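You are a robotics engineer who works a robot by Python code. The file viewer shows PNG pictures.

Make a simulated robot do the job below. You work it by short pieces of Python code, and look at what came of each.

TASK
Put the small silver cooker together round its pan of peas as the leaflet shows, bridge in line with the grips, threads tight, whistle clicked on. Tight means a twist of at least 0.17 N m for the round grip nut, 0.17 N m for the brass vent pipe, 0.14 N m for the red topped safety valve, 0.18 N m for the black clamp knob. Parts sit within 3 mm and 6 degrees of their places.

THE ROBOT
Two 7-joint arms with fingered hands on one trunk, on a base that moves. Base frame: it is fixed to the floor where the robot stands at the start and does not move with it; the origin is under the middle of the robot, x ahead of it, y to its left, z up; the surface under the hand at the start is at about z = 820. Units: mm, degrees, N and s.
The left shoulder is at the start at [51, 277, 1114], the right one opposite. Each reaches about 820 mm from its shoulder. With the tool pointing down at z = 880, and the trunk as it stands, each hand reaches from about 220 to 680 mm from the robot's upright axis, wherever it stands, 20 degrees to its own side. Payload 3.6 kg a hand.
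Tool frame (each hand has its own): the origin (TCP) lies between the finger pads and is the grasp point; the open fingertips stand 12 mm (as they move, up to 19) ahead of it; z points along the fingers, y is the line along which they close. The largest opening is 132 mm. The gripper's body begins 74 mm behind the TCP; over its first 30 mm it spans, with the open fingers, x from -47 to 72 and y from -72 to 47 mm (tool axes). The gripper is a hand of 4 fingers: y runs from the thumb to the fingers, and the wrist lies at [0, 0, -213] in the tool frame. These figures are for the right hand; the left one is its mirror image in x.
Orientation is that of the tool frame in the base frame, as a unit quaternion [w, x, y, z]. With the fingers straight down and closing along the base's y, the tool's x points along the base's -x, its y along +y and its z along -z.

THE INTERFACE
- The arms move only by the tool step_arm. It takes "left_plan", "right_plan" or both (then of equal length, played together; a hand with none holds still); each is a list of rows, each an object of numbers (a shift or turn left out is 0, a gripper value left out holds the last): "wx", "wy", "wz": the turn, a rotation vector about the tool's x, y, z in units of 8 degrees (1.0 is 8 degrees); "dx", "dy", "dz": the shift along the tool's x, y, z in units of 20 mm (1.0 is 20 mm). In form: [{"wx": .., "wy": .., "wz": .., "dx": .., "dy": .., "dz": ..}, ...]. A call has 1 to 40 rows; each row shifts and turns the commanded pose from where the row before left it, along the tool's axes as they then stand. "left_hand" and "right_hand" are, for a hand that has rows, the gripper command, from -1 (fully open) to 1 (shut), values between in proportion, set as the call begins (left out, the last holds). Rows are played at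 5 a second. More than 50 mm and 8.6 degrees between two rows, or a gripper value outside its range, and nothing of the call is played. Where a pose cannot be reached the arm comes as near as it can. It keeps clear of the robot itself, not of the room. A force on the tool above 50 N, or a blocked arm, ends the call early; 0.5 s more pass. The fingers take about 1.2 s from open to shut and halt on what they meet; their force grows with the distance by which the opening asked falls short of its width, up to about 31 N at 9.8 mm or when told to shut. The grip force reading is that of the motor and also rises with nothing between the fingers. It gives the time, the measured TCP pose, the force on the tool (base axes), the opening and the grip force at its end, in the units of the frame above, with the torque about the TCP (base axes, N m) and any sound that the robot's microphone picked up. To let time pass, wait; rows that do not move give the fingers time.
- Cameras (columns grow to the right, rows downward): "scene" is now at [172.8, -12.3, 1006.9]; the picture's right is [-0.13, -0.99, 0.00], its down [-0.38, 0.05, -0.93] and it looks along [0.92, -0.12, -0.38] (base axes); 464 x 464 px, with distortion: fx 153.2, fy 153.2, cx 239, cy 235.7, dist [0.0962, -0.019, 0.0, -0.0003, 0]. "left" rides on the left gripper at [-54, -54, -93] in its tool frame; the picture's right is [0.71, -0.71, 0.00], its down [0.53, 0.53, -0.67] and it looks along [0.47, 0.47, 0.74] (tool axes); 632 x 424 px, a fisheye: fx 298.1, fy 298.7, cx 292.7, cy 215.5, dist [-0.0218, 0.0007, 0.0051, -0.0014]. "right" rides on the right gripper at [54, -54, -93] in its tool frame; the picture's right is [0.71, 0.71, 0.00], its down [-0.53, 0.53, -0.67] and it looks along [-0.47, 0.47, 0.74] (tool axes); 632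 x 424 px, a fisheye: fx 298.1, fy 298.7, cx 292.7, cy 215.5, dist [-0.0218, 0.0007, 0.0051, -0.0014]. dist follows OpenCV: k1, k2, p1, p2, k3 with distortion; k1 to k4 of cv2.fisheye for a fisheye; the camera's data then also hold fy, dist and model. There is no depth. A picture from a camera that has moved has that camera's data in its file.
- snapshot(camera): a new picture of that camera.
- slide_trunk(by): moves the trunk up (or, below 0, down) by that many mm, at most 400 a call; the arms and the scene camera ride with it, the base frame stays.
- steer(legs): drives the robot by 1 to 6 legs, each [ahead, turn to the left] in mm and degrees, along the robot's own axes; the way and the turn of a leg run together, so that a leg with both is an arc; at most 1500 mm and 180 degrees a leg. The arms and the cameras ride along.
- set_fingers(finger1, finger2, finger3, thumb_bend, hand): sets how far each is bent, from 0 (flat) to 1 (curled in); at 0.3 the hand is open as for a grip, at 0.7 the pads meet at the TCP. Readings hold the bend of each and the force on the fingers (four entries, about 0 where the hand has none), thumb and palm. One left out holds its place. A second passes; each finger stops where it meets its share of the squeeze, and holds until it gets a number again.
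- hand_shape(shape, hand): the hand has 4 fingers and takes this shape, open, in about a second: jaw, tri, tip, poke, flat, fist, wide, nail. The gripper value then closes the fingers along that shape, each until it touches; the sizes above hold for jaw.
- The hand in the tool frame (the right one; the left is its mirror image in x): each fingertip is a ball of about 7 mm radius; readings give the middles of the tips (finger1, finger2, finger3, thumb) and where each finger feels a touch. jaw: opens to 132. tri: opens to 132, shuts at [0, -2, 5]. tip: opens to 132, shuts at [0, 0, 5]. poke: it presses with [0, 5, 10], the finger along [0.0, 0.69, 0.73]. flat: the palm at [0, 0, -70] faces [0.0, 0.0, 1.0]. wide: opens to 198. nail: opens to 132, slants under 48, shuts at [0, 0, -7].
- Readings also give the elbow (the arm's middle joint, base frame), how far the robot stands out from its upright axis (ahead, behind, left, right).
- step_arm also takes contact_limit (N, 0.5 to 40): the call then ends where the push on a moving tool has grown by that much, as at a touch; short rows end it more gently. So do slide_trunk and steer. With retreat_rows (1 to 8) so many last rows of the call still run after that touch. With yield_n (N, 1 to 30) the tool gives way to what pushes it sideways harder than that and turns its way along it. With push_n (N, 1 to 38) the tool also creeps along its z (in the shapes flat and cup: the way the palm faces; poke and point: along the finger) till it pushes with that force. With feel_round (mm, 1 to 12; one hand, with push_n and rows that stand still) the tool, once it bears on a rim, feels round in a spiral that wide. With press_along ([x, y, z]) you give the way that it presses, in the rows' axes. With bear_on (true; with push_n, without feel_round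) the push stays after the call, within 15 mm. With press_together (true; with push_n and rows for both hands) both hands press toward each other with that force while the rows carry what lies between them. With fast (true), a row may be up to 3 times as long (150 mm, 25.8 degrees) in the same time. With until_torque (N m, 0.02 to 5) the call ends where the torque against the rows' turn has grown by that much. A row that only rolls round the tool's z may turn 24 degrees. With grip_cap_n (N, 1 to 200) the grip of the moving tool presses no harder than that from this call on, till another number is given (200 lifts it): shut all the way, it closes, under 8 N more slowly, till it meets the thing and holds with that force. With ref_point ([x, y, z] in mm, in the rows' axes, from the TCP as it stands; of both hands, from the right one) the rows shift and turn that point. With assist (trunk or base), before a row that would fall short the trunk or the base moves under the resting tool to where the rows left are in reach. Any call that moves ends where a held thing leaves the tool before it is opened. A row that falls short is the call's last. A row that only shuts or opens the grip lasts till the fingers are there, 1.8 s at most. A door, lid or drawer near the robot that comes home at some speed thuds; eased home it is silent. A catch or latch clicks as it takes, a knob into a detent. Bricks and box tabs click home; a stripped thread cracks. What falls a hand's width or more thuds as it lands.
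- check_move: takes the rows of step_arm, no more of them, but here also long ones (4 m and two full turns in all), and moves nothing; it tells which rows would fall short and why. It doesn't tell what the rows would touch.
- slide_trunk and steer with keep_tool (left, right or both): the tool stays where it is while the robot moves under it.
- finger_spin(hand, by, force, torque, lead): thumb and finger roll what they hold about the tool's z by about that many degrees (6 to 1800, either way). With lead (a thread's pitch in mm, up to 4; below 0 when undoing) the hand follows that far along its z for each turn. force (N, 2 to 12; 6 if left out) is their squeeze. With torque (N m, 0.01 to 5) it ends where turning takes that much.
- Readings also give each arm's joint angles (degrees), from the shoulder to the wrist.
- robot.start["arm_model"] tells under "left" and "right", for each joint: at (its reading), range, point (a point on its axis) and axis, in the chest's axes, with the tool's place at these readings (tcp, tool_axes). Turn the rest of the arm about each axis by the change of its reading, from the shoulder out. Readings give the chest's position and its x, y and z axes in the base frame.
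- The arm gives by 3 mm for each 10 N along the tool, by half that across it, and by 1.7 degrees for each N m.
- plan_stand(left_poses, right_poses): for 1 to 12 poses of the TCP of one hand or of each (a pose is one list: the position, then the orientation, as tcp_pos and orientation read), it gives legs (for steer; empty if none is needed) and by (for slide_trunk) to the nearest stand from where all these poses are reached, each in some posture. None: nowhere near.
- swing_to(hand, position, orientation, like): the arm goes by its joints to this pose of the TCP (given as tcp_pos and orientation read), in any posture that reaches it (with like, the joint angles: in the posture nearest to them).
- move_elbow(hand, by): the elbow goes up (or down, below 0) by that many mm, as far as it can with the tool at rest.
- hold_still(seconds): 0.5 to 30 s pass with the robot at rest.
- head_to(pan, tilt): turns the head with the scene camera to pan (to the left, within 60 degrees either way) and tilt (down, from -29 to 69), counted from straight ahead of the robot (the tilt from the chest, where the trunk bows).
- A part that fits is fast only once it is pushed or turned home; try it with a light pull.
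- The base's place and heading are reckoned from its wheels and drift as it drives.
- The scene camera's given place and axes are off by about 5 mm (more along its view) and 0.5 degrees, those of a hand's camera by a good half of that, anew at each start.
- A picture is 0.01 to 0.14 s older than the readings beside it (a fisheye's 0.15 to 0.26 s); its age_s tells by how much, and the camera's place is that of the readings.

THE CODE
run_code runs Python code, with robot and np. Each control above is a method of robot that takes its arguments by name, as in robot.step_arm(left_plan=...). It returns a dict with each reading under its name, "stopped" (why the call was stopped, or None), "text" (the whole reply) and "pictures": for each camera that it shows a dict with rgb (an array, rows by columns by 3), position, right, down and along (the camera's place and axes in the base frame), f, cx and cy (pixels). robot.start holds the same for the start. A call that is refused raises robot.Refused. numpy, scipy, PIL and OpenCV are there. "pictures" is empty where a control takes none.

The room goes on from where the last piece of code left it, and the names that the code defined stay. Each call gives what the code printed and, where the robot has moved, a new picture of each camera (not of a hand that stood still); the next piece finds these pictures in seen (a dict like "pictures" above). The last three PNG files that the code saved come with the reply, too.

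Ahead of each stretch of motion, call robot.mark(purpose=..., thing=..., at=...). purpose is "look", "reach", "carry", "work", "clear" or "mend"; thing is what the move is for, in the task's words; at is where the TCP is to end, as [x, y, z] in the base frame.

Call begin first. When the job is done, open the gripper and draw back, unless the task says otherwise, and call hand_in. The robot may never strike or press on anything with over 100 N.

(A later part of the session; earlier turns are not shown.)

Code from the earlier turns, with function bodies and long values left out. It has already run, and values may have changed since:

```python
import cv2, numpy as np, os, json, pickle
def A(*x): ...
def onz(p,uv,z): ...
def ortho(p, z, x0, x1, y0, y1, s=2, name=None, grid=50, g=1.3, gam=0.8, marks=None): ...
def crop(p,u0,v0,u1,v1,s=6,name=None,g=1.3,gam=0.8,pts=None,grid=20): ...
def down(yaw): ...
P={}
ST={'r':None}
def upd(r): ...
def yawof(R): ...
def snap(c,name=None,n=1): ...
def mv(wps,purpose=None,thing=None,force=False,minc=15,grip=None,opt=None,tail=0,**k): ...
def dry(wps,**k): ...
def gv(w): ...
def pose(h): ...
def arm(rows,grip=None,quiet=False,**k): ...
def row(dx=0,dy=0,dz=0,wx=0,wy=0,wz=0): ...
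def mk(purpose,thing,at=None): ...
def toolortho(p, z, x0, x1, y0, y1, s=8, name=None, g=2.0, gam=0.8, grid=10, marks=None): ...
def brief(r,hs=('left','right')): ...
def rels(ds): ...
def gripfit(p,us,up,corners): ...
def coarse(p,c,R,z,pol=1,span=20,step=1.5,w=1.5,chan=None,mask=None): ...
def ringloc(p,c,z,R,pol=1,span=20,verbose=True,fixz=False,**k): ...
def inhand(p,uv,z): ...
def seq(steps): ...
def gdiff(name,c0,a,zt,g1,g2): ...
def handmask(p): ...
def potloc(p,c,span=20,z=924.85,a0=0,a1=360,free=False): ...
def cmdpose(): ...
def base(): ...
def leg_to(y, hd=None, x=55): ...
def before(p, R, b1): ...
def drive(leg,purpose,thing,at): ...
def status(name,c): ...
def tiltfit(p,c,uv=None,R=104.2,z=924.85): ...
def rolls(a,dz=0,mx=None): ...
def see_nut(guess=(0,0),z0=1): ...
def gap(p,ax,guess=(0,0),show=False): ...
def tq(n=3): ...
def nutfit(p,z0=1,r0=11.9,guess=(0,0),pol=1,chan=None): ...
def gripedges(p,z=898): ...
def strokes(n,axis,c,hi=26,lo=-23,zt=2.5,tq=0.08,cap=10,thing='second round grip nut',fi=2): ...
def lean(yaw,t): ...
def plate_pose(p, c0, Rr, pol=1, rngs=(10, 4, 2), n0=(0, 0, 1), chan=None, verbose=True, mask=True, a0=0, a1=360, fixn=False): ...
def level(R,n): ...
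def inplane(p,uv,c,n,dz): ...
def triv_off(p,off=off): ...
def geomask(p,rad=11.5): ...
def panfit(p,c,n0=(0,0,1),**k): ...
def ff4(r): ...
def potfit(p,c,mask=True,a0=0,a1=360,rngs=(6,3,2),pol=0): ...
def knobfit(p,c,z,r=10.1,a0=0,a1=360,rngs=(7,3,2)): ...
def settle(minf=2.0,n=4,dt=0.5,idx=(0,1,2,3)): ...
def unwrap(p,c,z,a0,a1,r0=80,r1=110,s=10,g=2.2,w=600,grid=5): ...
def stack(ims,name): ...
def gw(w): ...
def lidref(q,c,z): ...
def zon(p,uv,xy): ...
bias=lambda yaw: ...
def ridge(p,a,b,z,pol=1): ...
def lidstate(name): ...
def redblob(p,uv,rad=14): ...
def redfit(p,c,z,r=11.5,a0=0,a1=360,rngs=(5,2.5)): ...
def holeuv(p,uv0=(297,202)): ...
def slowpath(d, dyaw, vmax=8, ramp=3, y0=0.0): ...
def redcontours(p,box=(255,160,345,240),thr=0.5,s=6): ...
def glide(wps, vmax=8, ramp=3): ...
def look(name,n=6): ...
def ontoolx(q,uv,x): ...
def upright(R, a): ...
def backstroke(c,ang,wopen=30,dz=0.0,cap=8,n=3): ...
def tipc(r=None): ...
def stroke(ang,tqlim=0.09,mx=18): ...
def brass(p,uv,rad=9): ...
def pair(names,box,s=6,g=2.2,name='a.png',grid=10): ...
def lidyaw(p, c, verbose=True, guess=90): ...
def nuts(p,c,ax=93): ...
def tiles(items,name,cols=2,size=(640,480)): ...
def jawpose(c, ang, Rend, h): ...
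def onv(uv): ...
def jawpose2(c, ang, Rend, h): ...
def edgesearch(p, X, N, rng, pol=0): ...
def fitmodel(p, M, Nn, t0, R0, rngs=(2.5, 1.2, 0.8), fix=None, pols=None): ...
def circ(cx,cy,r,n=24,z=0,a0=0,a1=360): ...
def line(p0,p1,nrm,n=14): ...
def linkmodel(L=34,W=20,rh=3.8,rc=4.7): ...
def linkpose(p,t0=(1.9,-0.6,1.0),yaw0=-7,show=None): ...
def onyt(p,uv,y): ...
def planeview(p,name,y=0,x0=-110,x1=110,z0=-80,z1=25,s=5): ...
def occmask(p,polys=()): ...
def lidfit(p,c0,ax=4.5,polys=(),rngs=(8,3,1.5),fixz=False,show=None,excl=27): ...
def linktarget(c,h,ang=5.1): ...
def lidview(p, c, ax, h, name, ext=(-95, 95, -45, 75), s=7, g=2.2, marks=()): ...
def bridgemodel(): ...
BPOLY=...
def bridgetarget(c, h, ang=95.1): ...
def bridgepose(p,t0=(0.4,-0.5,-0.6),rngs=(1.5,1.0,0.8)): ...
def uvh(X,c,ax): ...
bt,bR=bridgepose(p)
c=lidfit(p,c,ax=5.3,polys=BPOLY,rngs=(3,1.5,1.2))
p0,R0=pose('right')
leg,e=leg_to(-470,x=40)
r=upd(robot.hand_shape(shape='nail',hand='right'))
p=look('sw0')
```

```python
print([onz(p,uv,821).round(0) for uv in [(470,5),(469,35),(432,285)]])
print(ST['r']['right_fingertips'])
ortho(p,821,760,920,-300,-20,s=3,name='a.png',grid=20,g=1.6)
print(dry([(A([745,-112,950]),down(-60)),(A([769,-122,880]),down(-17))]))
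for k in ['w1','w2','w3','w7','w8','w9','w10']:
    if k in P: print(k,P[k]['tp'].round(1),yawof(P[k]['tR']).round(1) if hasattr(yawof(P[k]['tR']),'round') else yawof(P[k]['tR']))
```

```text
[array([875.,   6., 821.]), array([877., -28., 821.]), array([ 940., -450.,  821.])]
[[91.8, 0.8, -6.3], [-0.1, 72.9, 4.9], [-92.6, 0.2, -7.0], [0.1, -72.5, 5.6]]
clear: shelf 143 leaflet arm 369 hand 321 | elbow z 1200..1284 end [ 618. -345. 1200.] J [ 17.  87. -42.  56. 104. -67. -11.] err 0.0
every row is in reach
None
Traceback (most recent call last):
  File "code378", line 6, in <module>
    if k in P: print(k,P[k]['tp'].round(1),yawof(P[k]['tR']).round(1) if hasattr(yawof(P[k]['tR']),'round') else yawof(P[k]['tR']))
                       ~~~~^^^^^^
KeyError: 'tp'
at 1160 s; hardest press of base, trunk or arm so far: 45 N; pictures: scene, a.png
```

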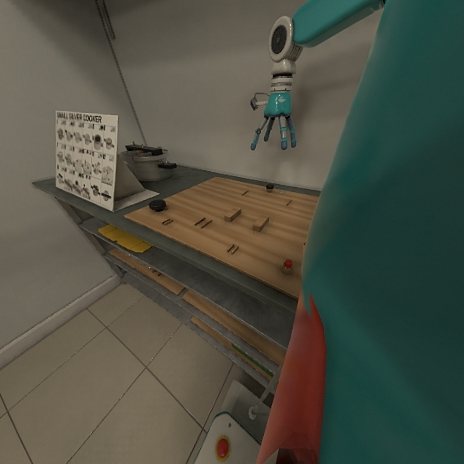

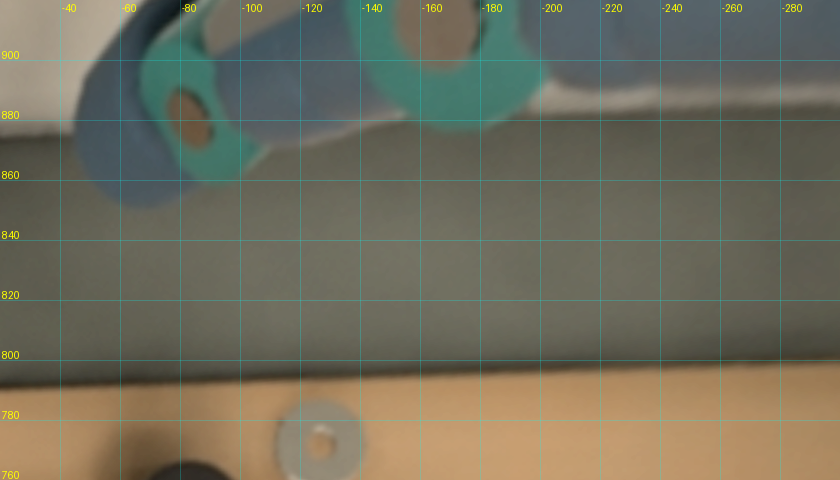

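```python
yw=-25
r=mv([(A([735,-106,970]),down(-85)),(A([765,-120,905]),down(yw)),(A([769,-122,862]),down(yw))],'reach','steel washer',grip=gv(40),tail=2)
p=look('sw1')
def washerfit(p,t0,R0=None,rngs=(3,1.2,0.8),fix=(0,1,2),Ro_=15.0,Ri=4.7,verbose=True):
    a=[circ(0,0,Ro_,60),circ(0,0,Ri,24)]; M=np.vstack([x for x,y in a]); N=np.vstack([y for x,y in a])
    t,R,e,n=fitmodel(p,M,N,t0,p['tR'] if R0 is None else R0,rngs=rngs,fix=list(fix))
    if verbose: print('  washer',t.round(2),'in tool',(p['tR'].T@(t-p['tp'])).round(2),'err %.2f n %d'%(e,n))
    return t,R
toolortho(p,p['tp'][2]-831,-40,40,-45,45,s=10,name='a.png',g=1.6,grid=5)
```

```text
clear: shelf 143 leaflet arm 369 hand 322 | elbow z 1187..1284 end [ 616. -340. 1188.] J [ 17.  85. -43.  54. 103. -66.  -4.] err 0.0
t 1163.3 base [34.4, -457.7, 92.7] trunk -501.0
  right p [769.2, -121.9, 863.8] yaw -25.0 tilt [0.  0.1] F [-0.9, -0.5, -0.8] T [0.01, -0.02, -0.04] w 39.9 g 0.0 nail
     ff [0.0, 0.0, 0.1, 0.1, 0.0, 0.0] tips [[91.8, 0.8, -6.3], [0.4, 27.4, -7.5], [-96.1, 0.2, -10.2], [0.1, -26.4, -7.6]] J [ 16  85 -40  54 102 -66  -3] elb z 1187.6
  >> left_mean force: [0.09, -0.28, 0.21]
  >> right_mean force: [-0.34, 0.16, -0.16]
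  look sw1 tcp [ 768.9 -122.4  863.5] yaw -25.0 tilt [-0.   0.1]
at 1163 s; hardest press of base, trunk or arm so far: 45 N; pictures: scene, right, a.png
```

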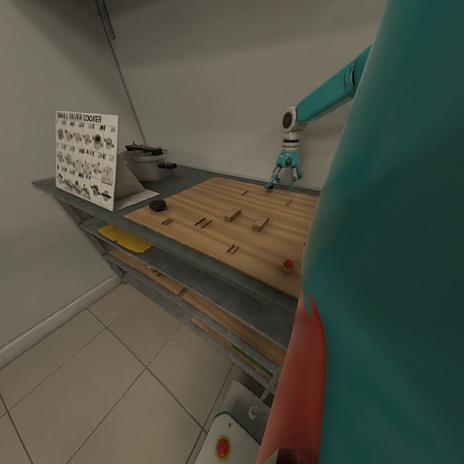

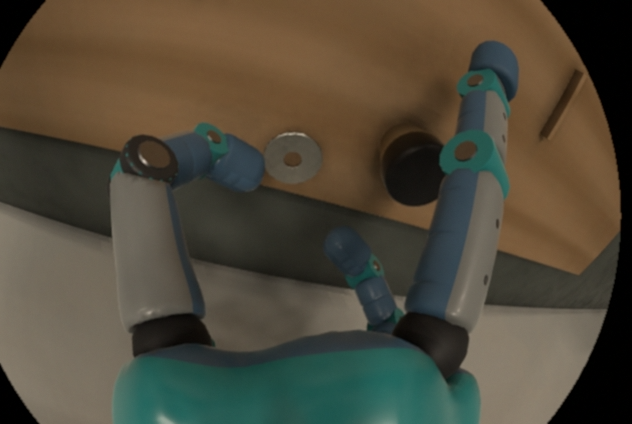

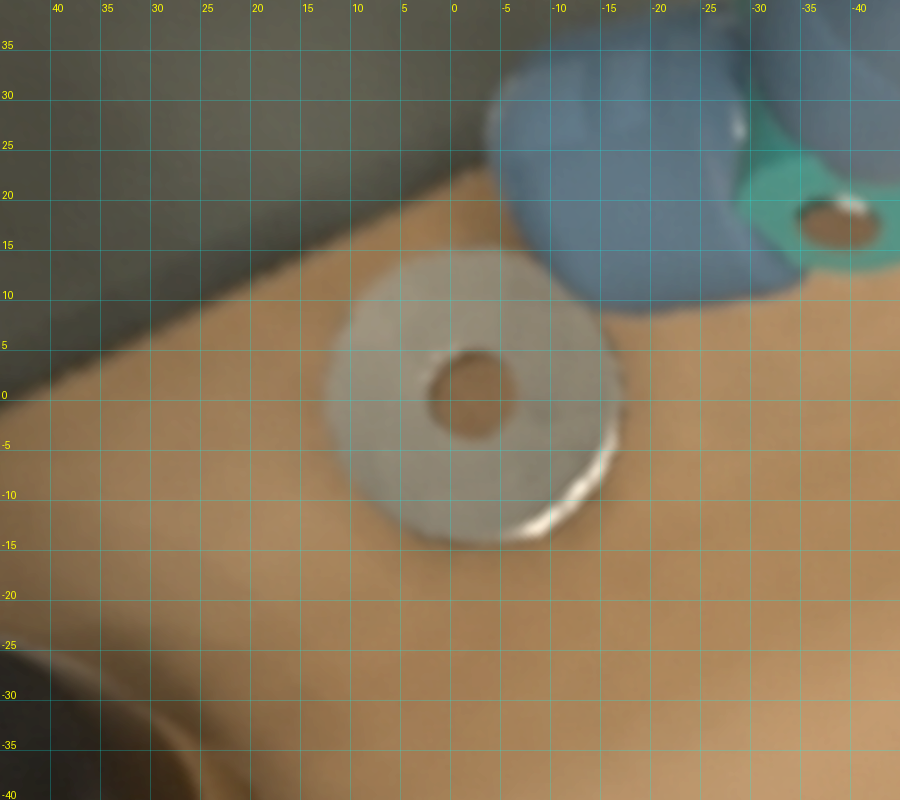

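```python
mk('reach','steel washer',[770,-124.5,829])
r=arm([row(dx=-0.6,dy=-0.6,dz=4),row(dx=-0.8,dy=-0.7,dz=8),row(dx=-0.4,dy=-0.4,dz=8),row(dz=6),row(dz=3),row(),row()],quiet=True,contact_limit=4)
p=look('sw2')
h=p['tp'][2]-831
t,_=washerfit(p,p['tp']+p['tR']@A([0.9,-0.5,h]))
toolortho(p,h,-40,40,-45,45,s=10,name='a.png',g=1.6,grid=5)
```

```text
look sw2 tcp [ 769.7 -123.1  833.2] yaw -25.1 tilt [-0.  0.]
  washer [ 769.97 -123.7   829.36] in tool [-0.49 -0.47  3.88] err 0.31 n 84
at 1165 s; hardest press of base, trunk or arm so far: 45 N; pictures: scene, right, a.png
```

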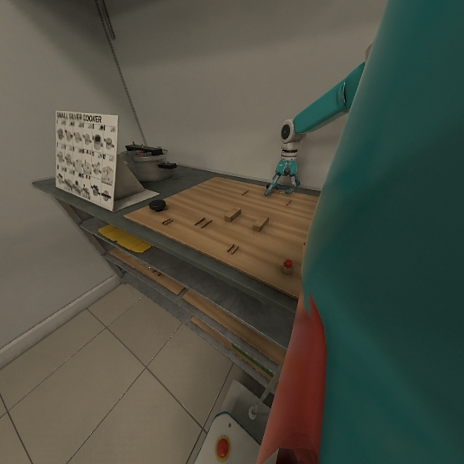

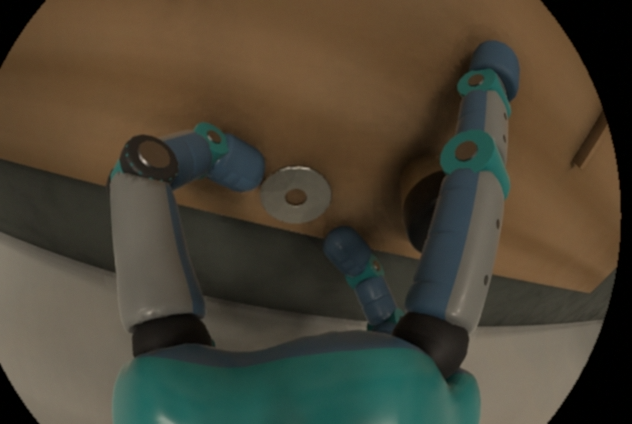

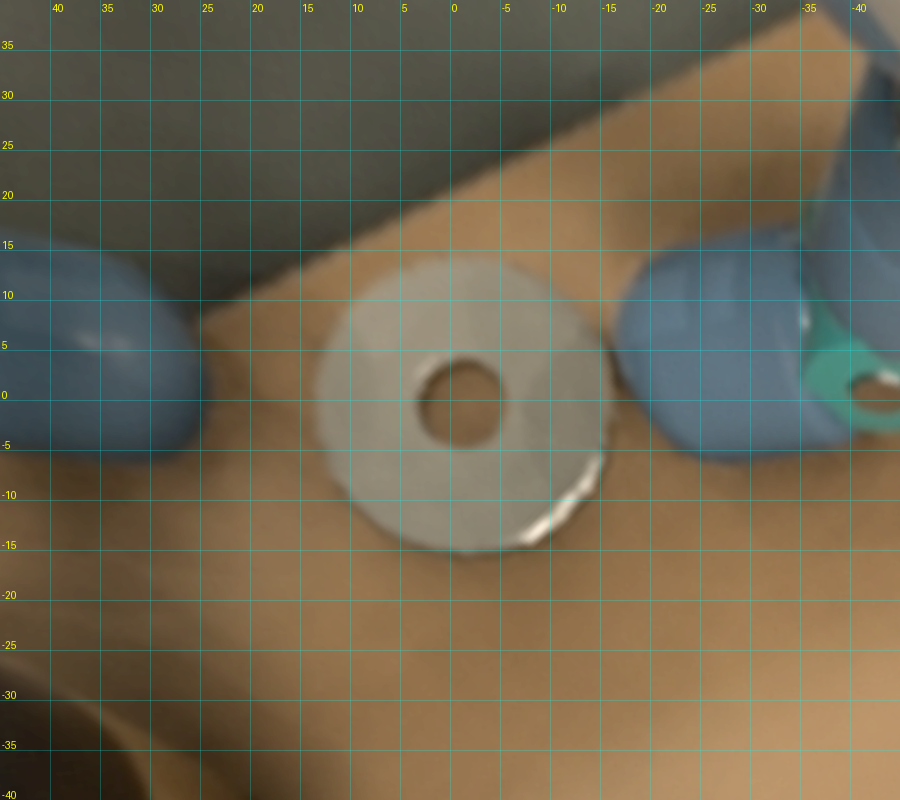

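```python
r=arm([row(dx=-0.6,dy=-0.5,dz=1.5),row(dz=1.0)],quiet=True,contact_limit=3)
r=arm([row()]*4,push_n=4.5)
p=look('sw3')
toolortho(p,-1.5,-40,40,-45,45,s=10,name='a.png',g=1.6,grid=5)
```

```text
t 1167.2 base [34.4, -457.7, 92.7] trunk -501.0
  right p [770.6, -124.1, 829.4] yaw -25.1 tilt [0.2 0.2] F [0.3, 0.2, 4.0] T [0.01, -0.01, -0.01] w 40.1 g 0.1 nail
     ff [0.0, 2.4, 0.0, 0.0, 2.4, 0.0] tips [[94.8, 0.1, -8.1], [-0.2, 25.8, -7.3], [-96.1, 0.2, -10.2], [0.1, -26.4, -7.6]] J [ 17  80 -41  48 100 -65  -6] elb z 1163.0
  >> left_mean force: [-0.08, 0.18, 0.3]
  >> right_mean force: [0.54, 0.08, 2.97]
  >> right_touch: [-, [-0.5, 22.9, -1.5], -, [0.6, -25.4, -1.4]]
  look sw3 tcp [ 770.4 -124.   829.1] yaw -25.1 tilt [0.1 0.2]
at 1167 s; hardest press of base, trunk or arm so far: 45 N; pictures: scene, right, a.png
```

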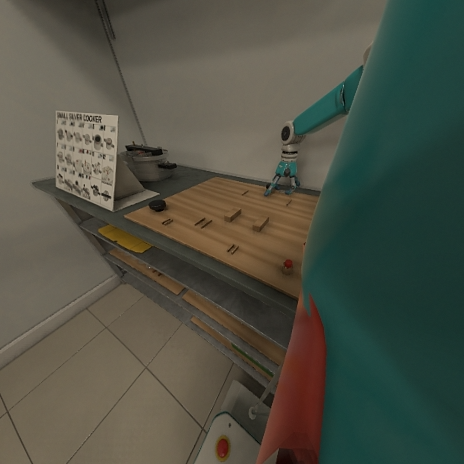

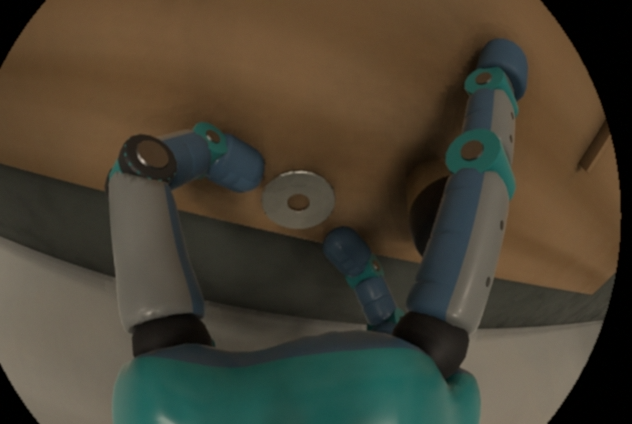

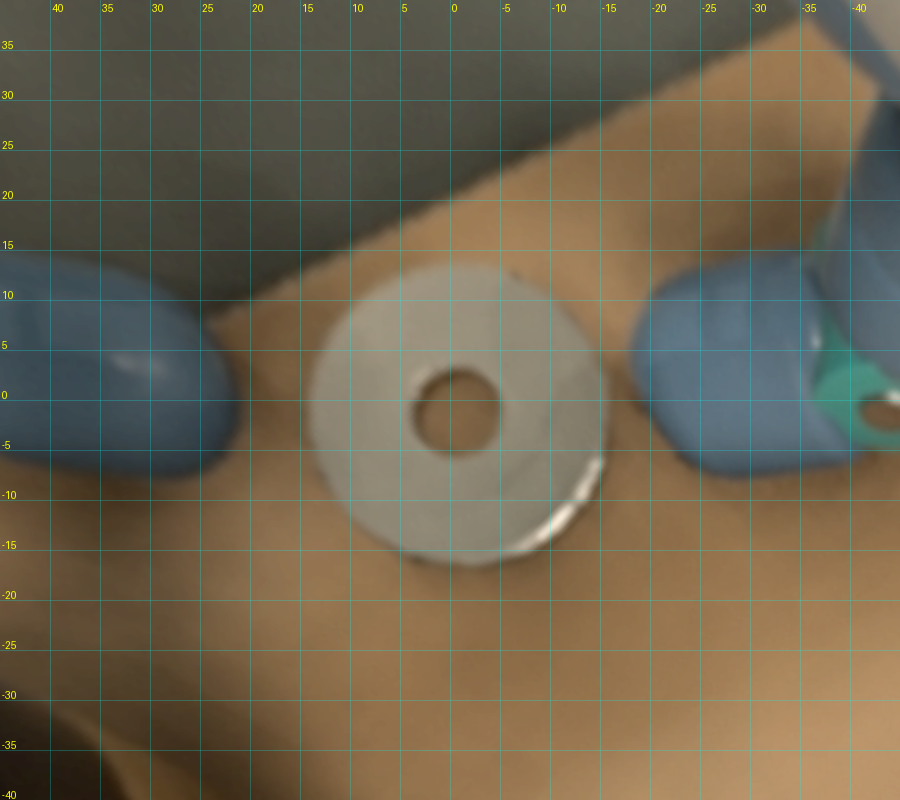

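```python
r=arm([row()]*6,grip=1,grip_cap_n=4,push_n=7)
p=look('sw4')
toolortho(p,-1.5,-40,40,-45,45,s=10,name='a.png',g=1.6,grid=5)
```

```text
t 1169.0 base [34.4, -457.7, 92.7] trunk -501.0
  right p [770.5, -124.2, 829.7] yaw -25.2 tilt [-0.1  0.1] F [0.7, -2.0, 8.2] T [0.01, 0.17, 0.02] w 25.2 g 4.5 nail
     ff [2.0, 4.2, 0.0, 0.1, 6.0, 0.0] tips [[92.0, 1.0, -5.9], [0.6, 17.8, -8.5], [-86.8, 0.0, -2.6], [-0.4, -18.2, -7.8]] J [ 17  79 -41  48 100 -65  -6] elb z 1159.9
  >> left_mean force: [0.02, 0.04, -0.08]
  >> right_mean force: [0.3, -0.47, 6.33]
  >> right_touch: [[91.3, 0.2, -1.2], [-0.4, 14.6, -2.0], -, [1.4, -15.8, -1.6]]
  look sw4 tcp [ 770.4 -124.   829.1] yaw -25.2 tilt [-0.1  0.2]
at 1169 s; hardest press of base, trunk or arm so far: 45 N; pictures: scene, right, a.png
```

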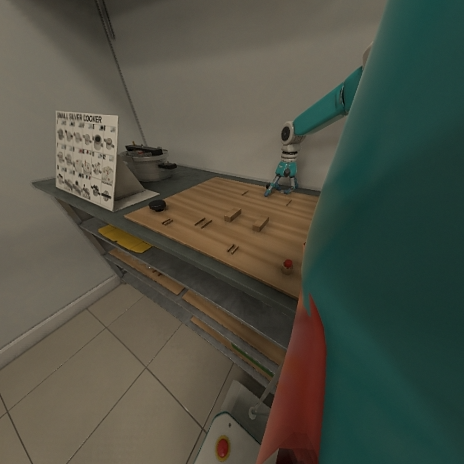

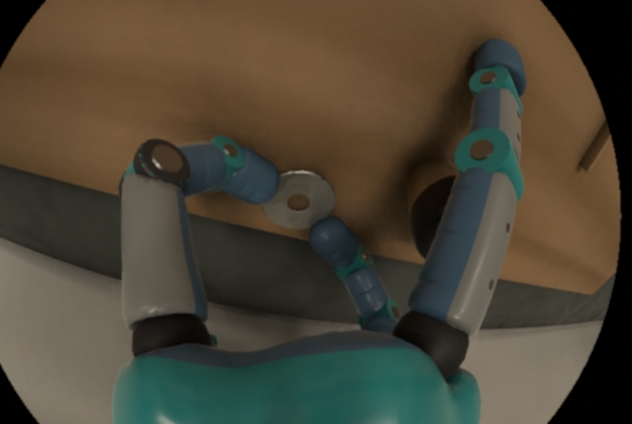

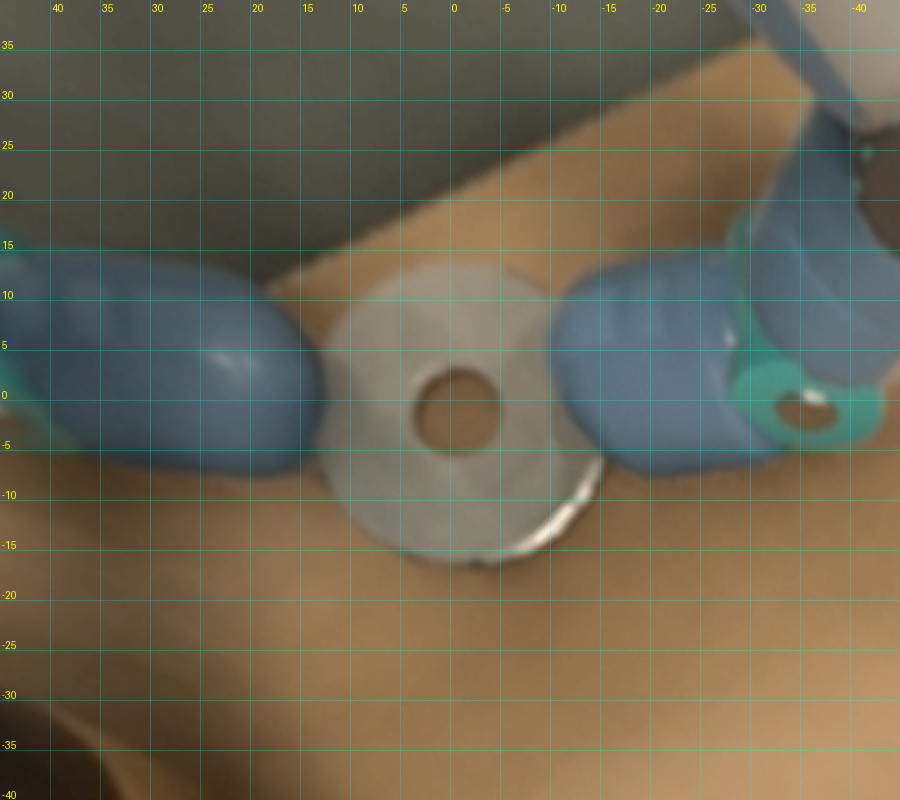

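```python
mk('carry','steel washer',[770,-124,850])
r=arm([row(dz=-2),row(dz=-4),row(dz=-6),row(dz=-6),row(),row()])
p=look('sw5')
toolortho(p,-1.5,-40,40,-45,45,s=10,name='a.png',g=1.6,grid=5)
t,R=washerfit(p,p['tp']+p['tR']@A([1.3,-0.8,-1.5]),rngs=(1.5,1,0.8))
```

```text
t 1170.3 base [34.4, -457.7, 92.6] trunk -501.0
  right p [769.4, -124.6, 841.9] yaw -25.1 tilt [-0.  -0.1] F [0.7, -0.3, 0.0] T [0.0, 0.01, -0.03] w 23.7 g 3.8 nail
     ff [0.0, 3.4, 0.0, 0.0, 3.2, 0.0] tips [[82.7, -0.7, 0.6], [-0.6, 16.9, -7.7], [-82.3, -0.1, 1.6], [0.0, -18.7, -7.5]] J [ 16  82 -40  51 100 -65  -5] elb z 1173.4
  >> left_mean force: [-0.21, 0.13, 0.13]
  >> right_mean force: [-0.38, -0.04, -0.05]
  >> right_touch: [-, [-0.7, 12.4, -1.2], -, [1.3, -15.2, -1.0]]
  look sw5 tcp [ 770.  -124.9  841.2] yaw -25.1 tilt [-0. -0.]
  washer [ 767.25 -125.73  842.99] in tool [ 2.16 -1.93 -1.78] err 0.50 n 83
at 1170 s; hardest press of base, trunk or arm so far: 45 N; pictures: scene, right, a.png
```

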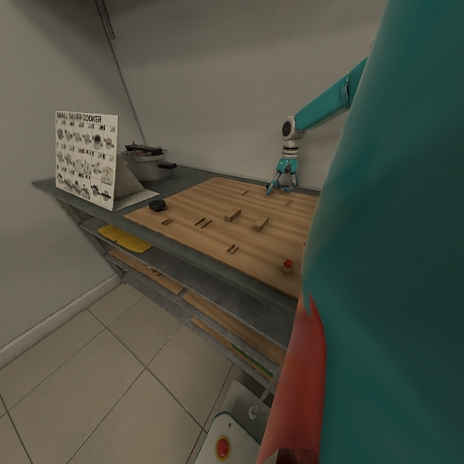

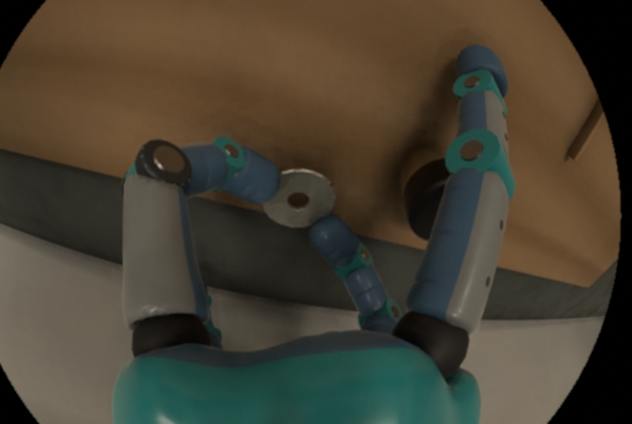

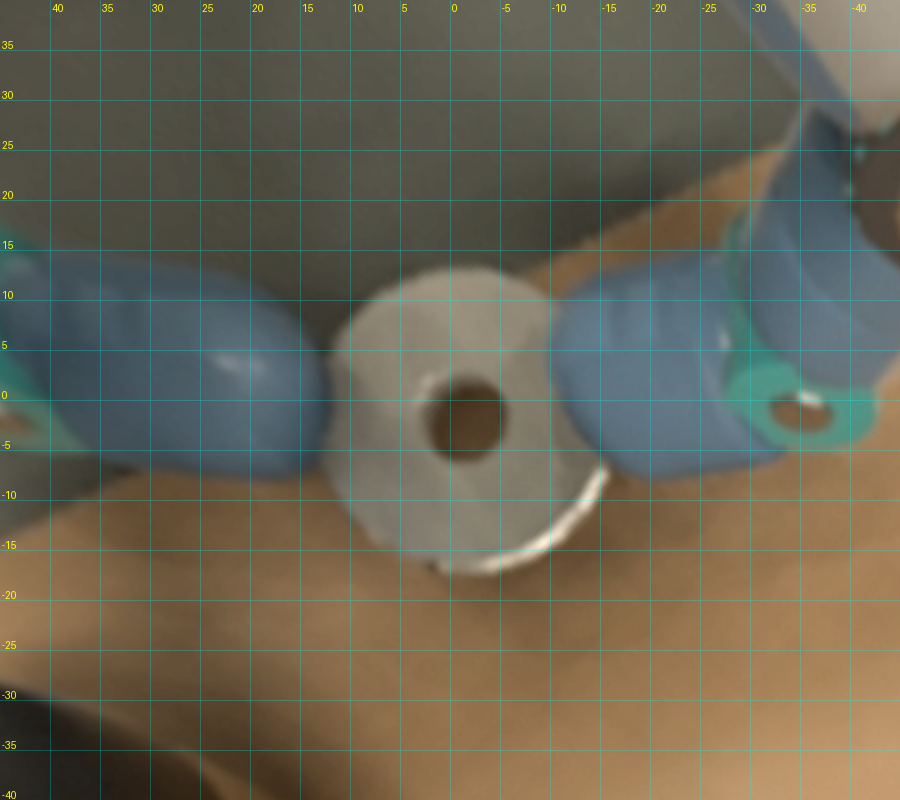

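```python
mk('carry','steel washer',[612,-85,1002])
rows=glide([(A([766,-124,885]),down(-25)),(A([690,-105,965]),down(-27)),(A([612,-85,1002]),down(-28))],vmax=8,ramp=3); print(len(rows))
r=arm(rows)
p=look('sw6')
toolortho(p,-1.5,-40,40,-45,45,s=8,name='a.png',g=1.6,grid=5)
print(leg_to(185,x=30))
```

```text
34
t 1177.4 base [34.4, -457.7, 92.6] trunk -501.0
  right p [612.6, -86.5, 1004.1] yaw -28.0 tilt [0.  0.1] F [0.0, -0.1, -0.6] T [0.01, 0.01, -0.05] w 23.7 g 4.4 nail
     ff [0.0, 3.0, 0.0, 0.0, 3.1, 0.0] tips [[82.7, -0.7, 0.6], [-0.6, 16.9, -7.7], [-82.3, -0.1, 1.6], [0.0, -18.7, -7.5]] J [ 16 104 -31  96 103 -74  35] elb z 1292.1
  >> right_touch: [-, [-0.1, 13.2, -1.1], -, [1.0, -15.1, -1.0]]
  look sw6 tcp [ 612.9  -86.3 1003.7] yaw -28.0 tilt [0.  0.2]
([642.7, -3.799999999999997], array([ 26.55, 184.95,  88.8 ]))
at 1177 s; hardest press of base, trunk or arm so far: 45 N; pictures: scene, right, a.png
```

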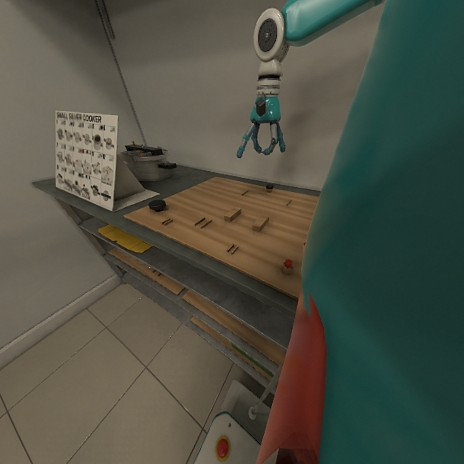

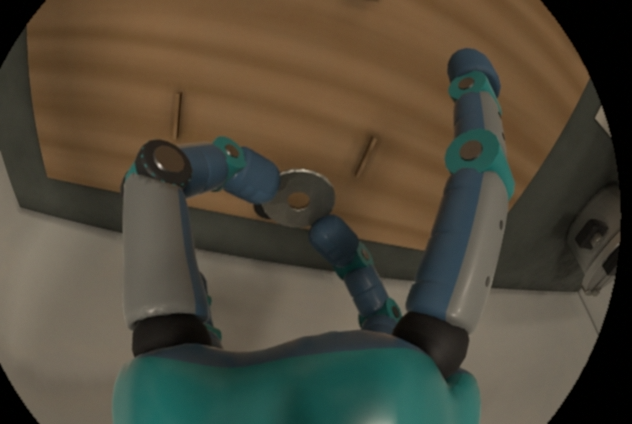

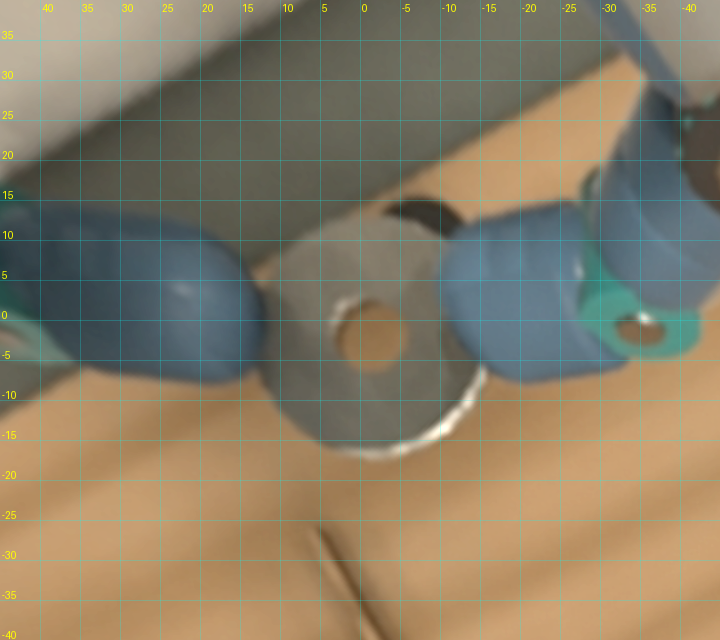

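```python
mk('carry','steel washer',[620,530,1003])
r=upd(robot.steer(legs=[[648,-3.0]],contact_limit=15)); brief(r,'right'); print(r['stopped'])
upd(robot.hold_still(seconds=0.5)); p=look('sw7')
ortho(p,958.5,500,740,440,700,s=4,name='a.png',grid=20,g=2.2)
```

```text
t 1190.7 base [21.0, 191.7, 89.7] trunk -501.0
  right p [617.7, 530.4, 1003.0] yaw -31.0 tilt [-0.   0.3] F [-0.7, -0.2, 0.0] T [-0.04, 0.01, -0.02] w 23.7 g 4.1 nail
     ff [0.0, 3.2, 0.0, 0.1, 3.1, 0.0] tips [[82.7, -0.7, 0.6], [-0.6, 16.9, -7.7], [-82.3, -0.1, 1.6], [0.0, -18.7, -7.5]] J [ 16 104 -31  96 103 -74  34] elb z 1294.7
  >> right_touch: [-, [0.2, 12.9, -0.2], -, [0.4, -15.3, -1.3]]
None
  look sw7 tcp [ 617.5  530.2 1003.4] yaw -31.0 tilt [-0.1  0.2]
at 1191 s; hardest press of base, trunk or arm so far: 45 N; pictures: scene, right, left, a.png
```

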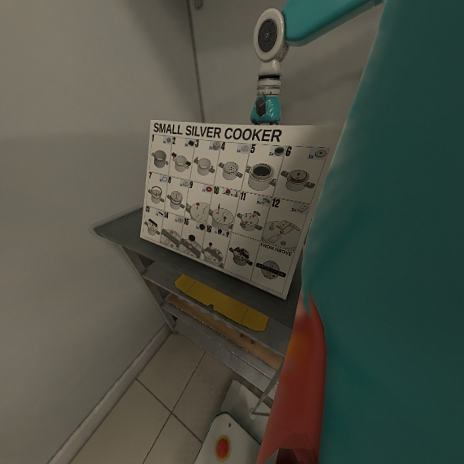

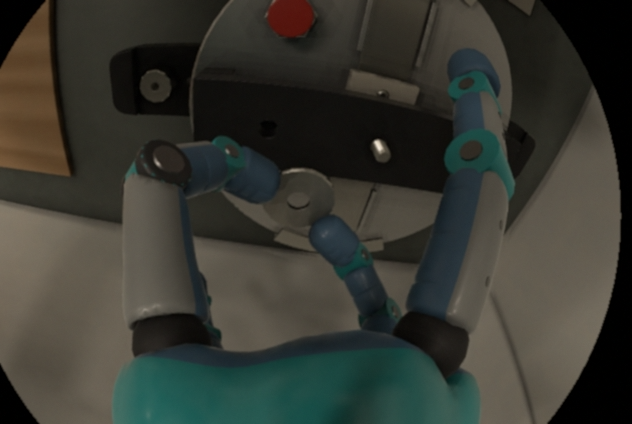

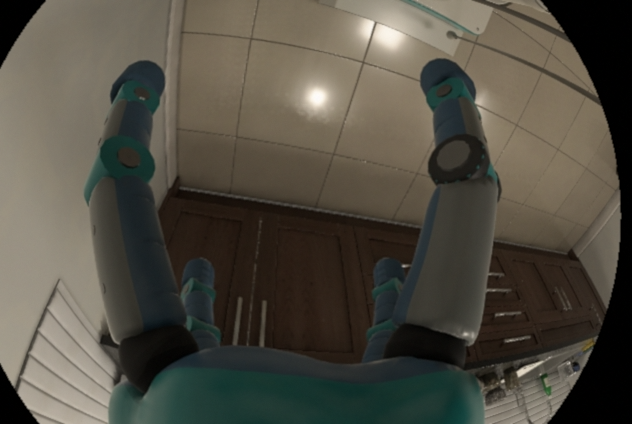

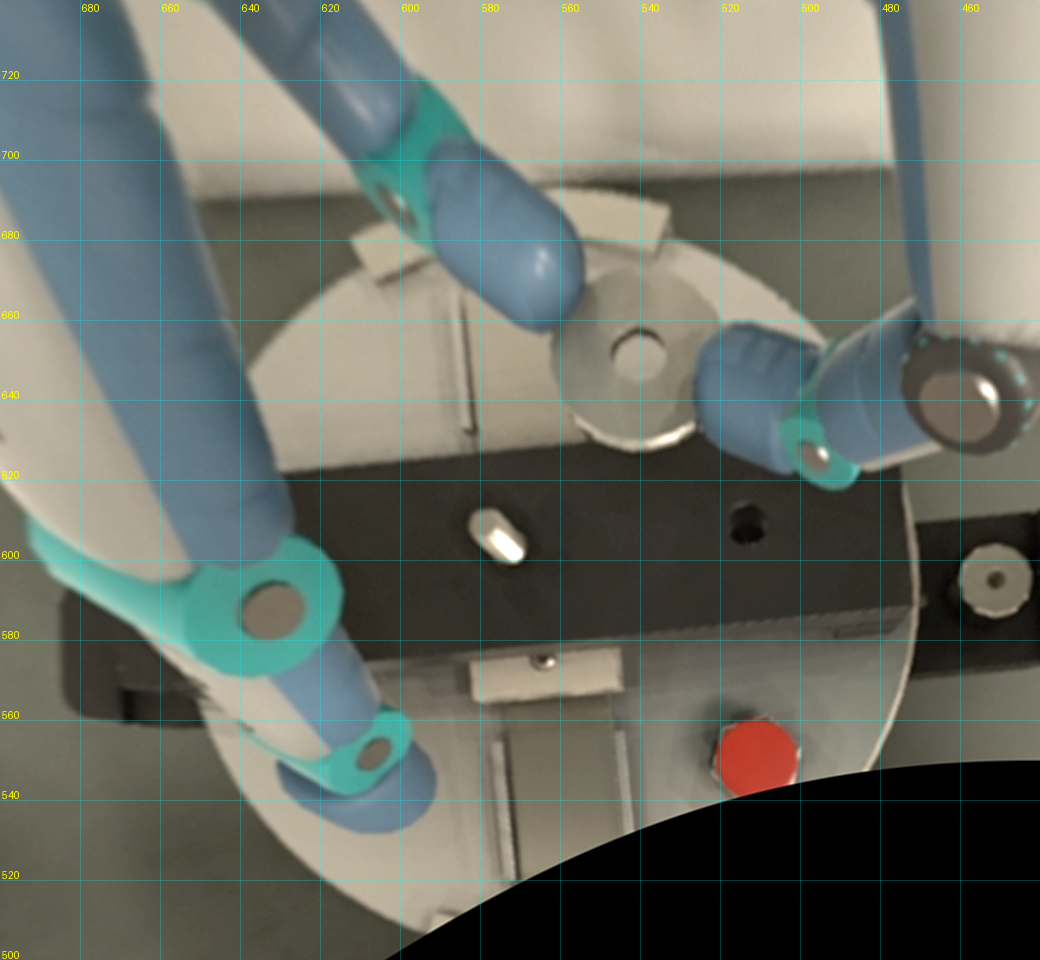

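```python
WPOLY=[[(255,165),(340,165),(340,232),(255,232)],[(115,135),(200,135),(212,345),(115,350)],[(440,45),(518,130),(478,345),(392,345)],[(100,345),(490,345),(490,423),(100,423)]]
c=lidfit(p,A([602.5,572.5,934.5]),ax=5.5,polys=WPOLY,rngs=(4,2,1.2),show='a.png')
lidview(p,c,5.5,37.5,'b.png',ext=(-15,15,-15,15),s=25,g=2,marks=[(0,0,4)])
toolortho(p,-1.5,-20,20,-20,20,s=20,name='c.png',g=2.2,grid=5)
```

```text
lid [602.21 571.67 934.66] n 54 med 0.08 | in tool [34.29 27.45 68.86]
at 1191 s; hardest press of base, trunk or arm so far: 45 N; pictures: a.png, b.png, c.png
```

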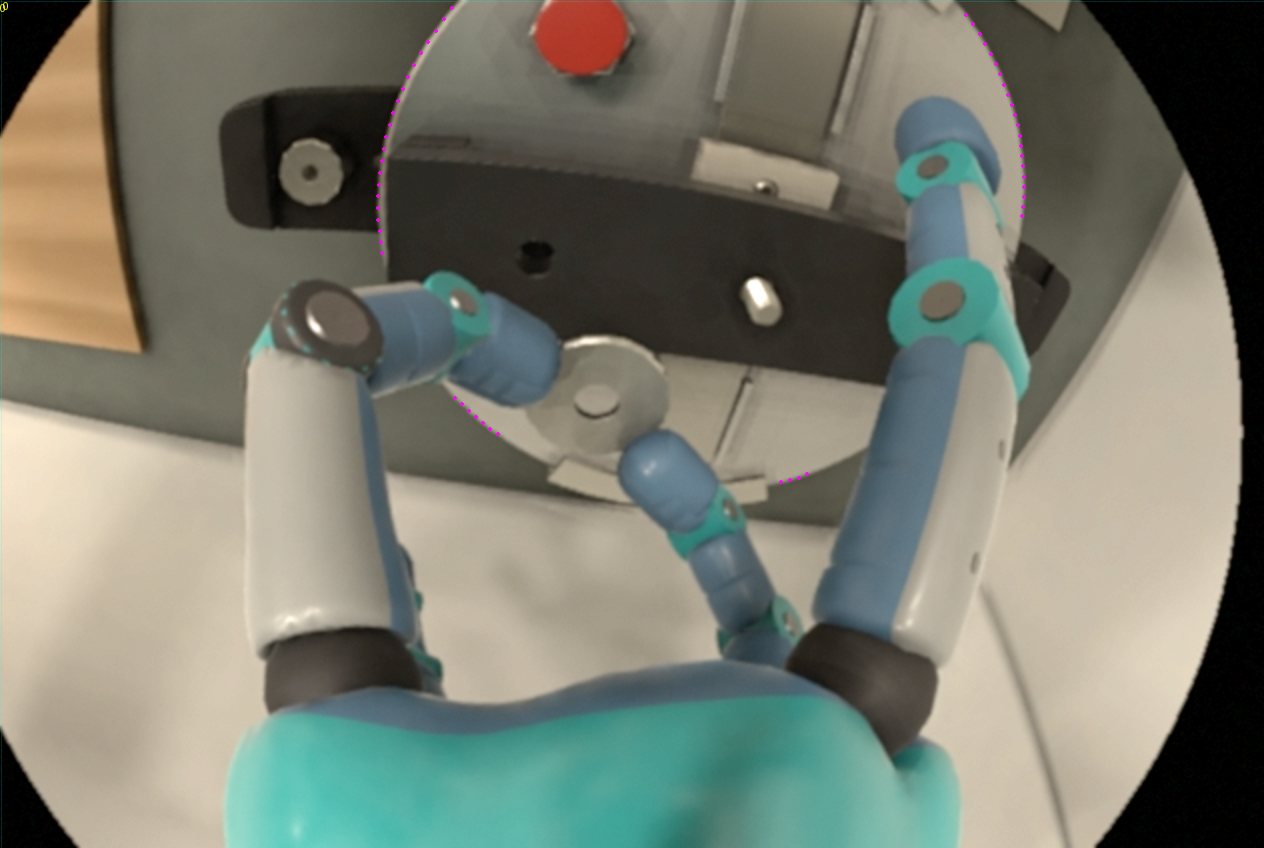

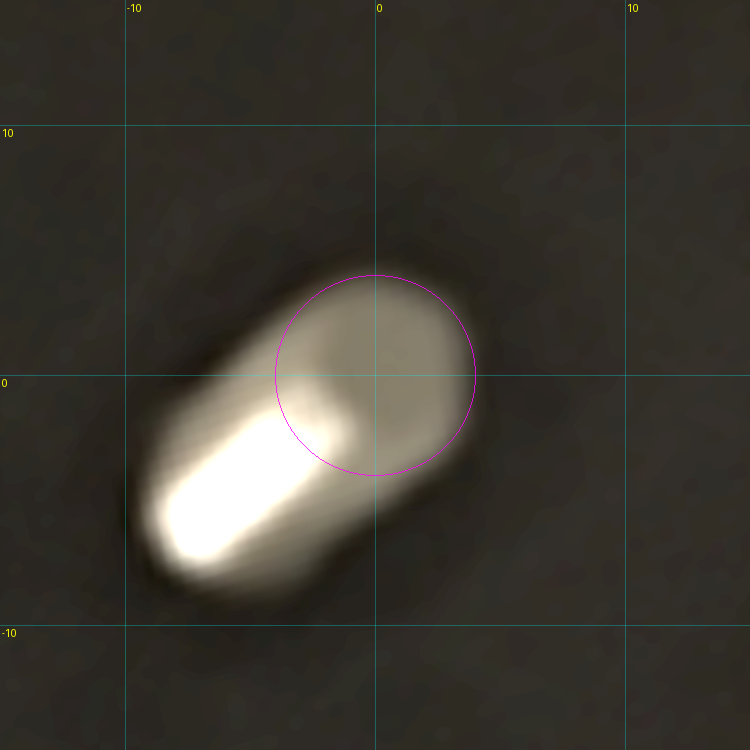

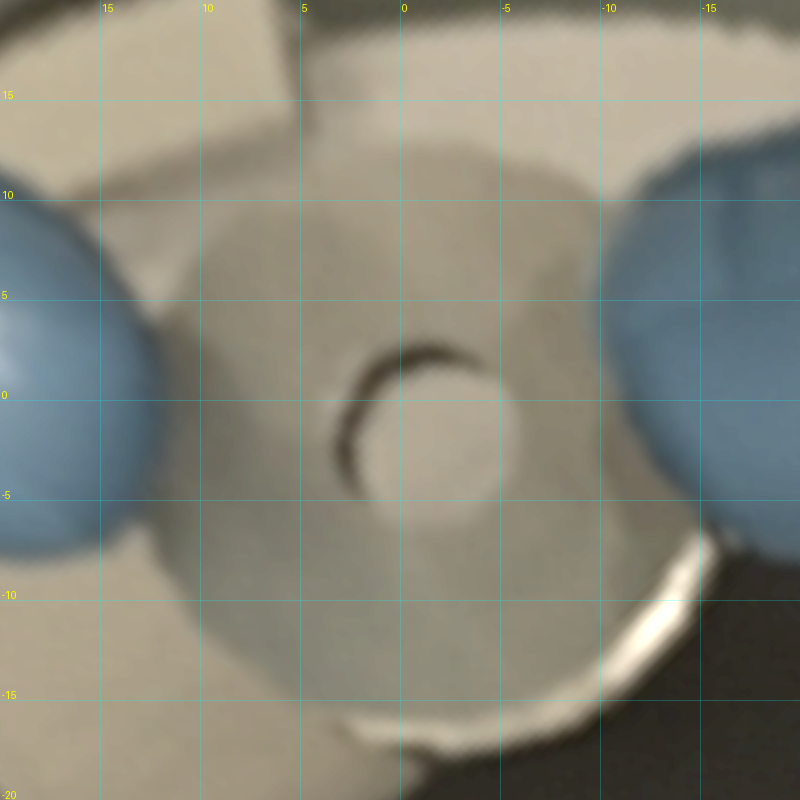

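```python
wh=A([1.8,-1.4,0.3]); Rj=down(-33)
pj=c+A([0,0,37.5+3])-Rj@wh; print(pj)
mk('carry','steel washer',pj)
r=arm(glide([(pj+A([1,-3,16]),Rj),(pj,Rj)],vmax=7,ramp=2)+[row()]*2,quiet=True)
p=look('sw8')
c=lidfit(p,c,ax=5.5,polys=WPOLY,rngs=(3,1.5,1.2))
print('hole rel lid',(p['tp']+p['tR']@wh-c).round(2))
hs=(p['tR'].T@(c+A([0,0,37.5])-p['tp'])); print('stud top in tool',hs.round(2))
toolortho(p,hs[2],-20,20,-20,20,s=20,name='c.png',g=2.2,grid=5)
```

```text
[604.48 571.86 975.46]
  look sw8 tcp [604.2 571.3 975.5] yaw -32.9 tilt [-0.1  0. ]
  lid [602.43 572.06 934.76] n 34 med 0.09 | in tool [ 1.78 -0.35 40.72]
hole rel lid [-0.52 -0.91 40.42]
stud top in tool [ 1.85 -0.36  3.22]
at 1194 s; hardest press of base, trunk or arm so far: 45 N; pictures: scene, right, c.png
```

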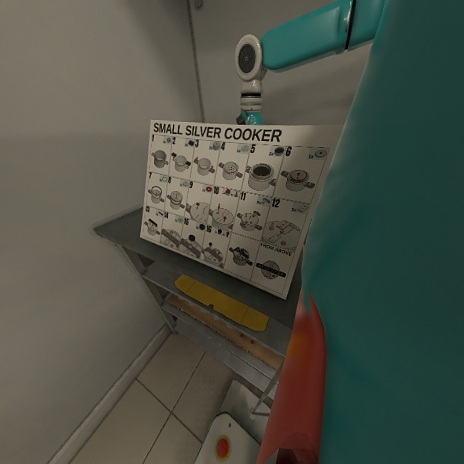

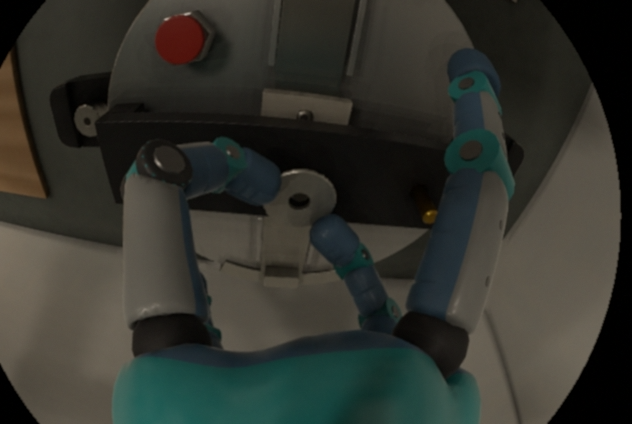

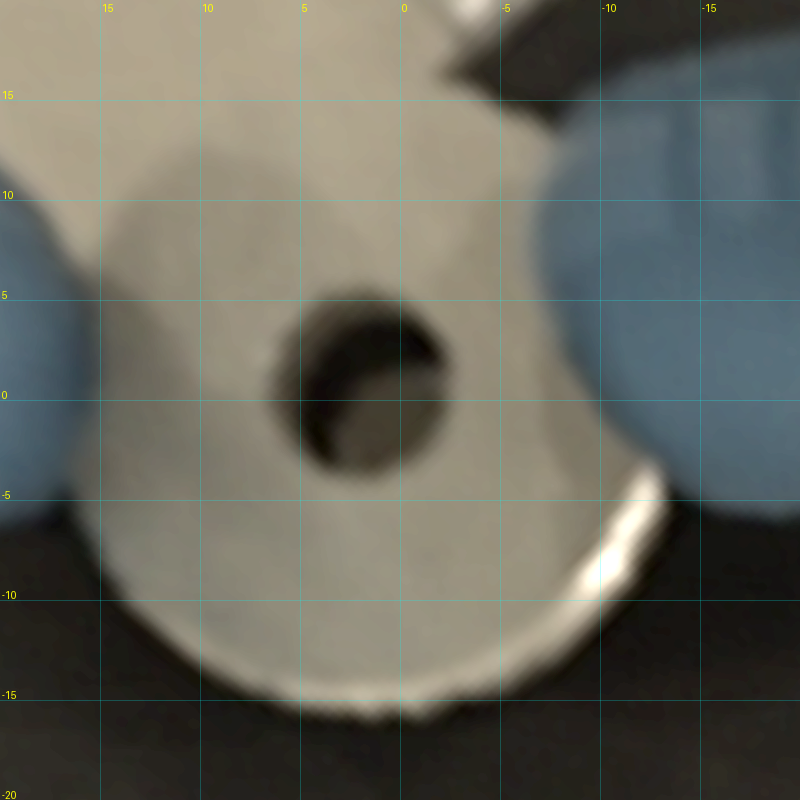

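```python
r=arm([row(dx=0.15,dy=1.0,dz=0.8),row(dz=0.7),row(),row()],quiet=True,contact_limit=1.5)
p=look('sw9')
c=lidfit(p,c,ax=5.5,polys=WPOLY,rngs=(3,1.5,1.2))
hs=(p['tR'].T@(c+A([0,0,37.5])-p['tp'])); print('stud top in tool',hs.round(2))
toolortho(p,hs[2],-20,20,-20,20,s=20,name='c.png',g=2.2,grid=5)
```

```text
look sw9 tcp [605.3 571.1 974. ] yaw -32.9 tilt [-0.1 -0. ]
  lid [602.82 571.12 934.82] n 34 med 0.10 | in tool [ 2.11 -1.29 39.19]
stud top in tool [ 2.14 -1.33  1.69]
at 1195 s; hardest press of base, trunk or arm so far: 45 N; pictures: scene, c.png
```

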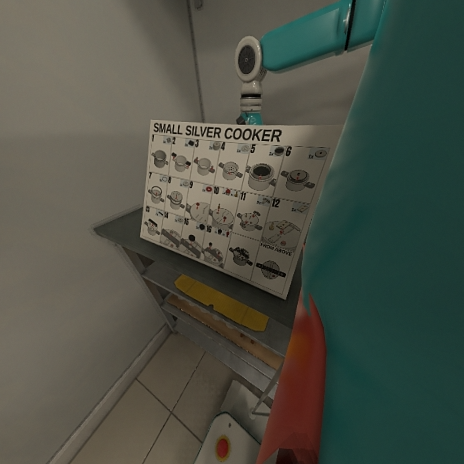

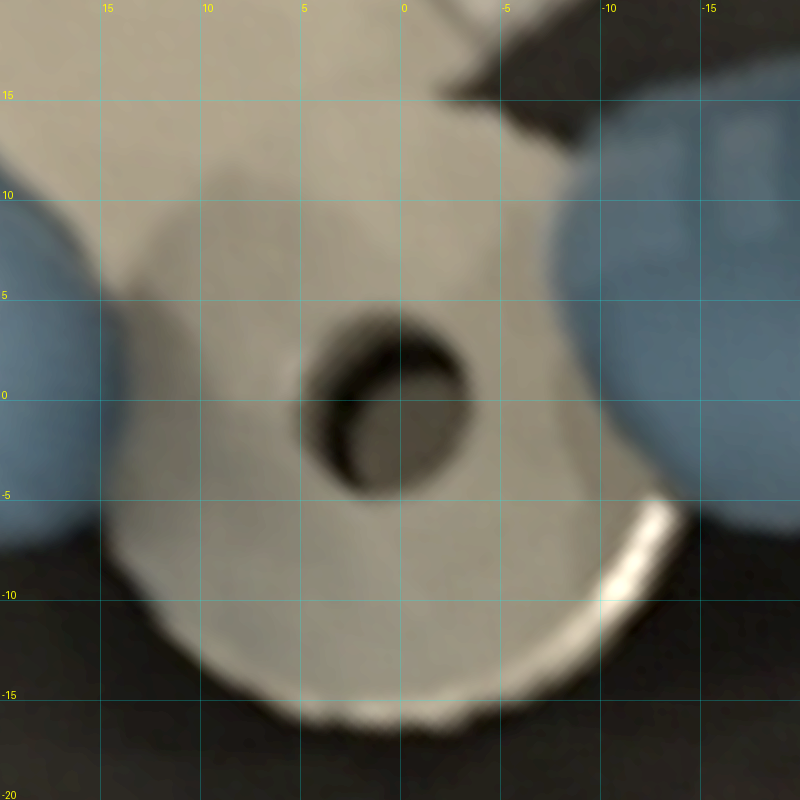

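```python
mk('carry','steel washer',[605,571,960])
r=arm([row(dx=0.25,dz=0.6)]+[row(dz=0.8)]*6,contact_limit=1.5)
p=look('sw10')
toolortho(p,-1.5,-20,20,-20,20,s=20,name='c.png',g=2.2,grid=5)
```

```text
t 1196.6 base [21.0, 191.7, 89.7] trunk -501.0
  right p [605.0, 572.4, 971.0] yaw -32.9 tilt [-0.1 -0.1] F [-0.6, 0.0, 0.6] T [0.01, 0.0, -0.02] w 23.1 g 4.2 nail
     ff [0.1, 3.6, 0.0, 0.0, 3.1, 0.1] tips [[82.7, -0.7, 0.6], [-0.5, 17.1, -6.7], [-82.3, -0.1, 1.6], [-0.5, -19.1, -7.2]] J [ 26  90 -33  90  92 -81  39] elb z 1229.9
  >> right_touch: [-, [0.2, 13.1, -0.6], -, [1.1, -14.8, -0.7]]
  >> stopped in row 6 (right hand): the force on the tool changed by as much as was asked; the commanded pose now lies on the row's line, as far along as the tool got
  look sw10 tcp [605.3 572.9 971.1] yaw -32.9 tilt [-0.1  0. ]
at 1197 s; hardest press of base, trunk or arm so far: 45 N; pictures: scene, c.png
```

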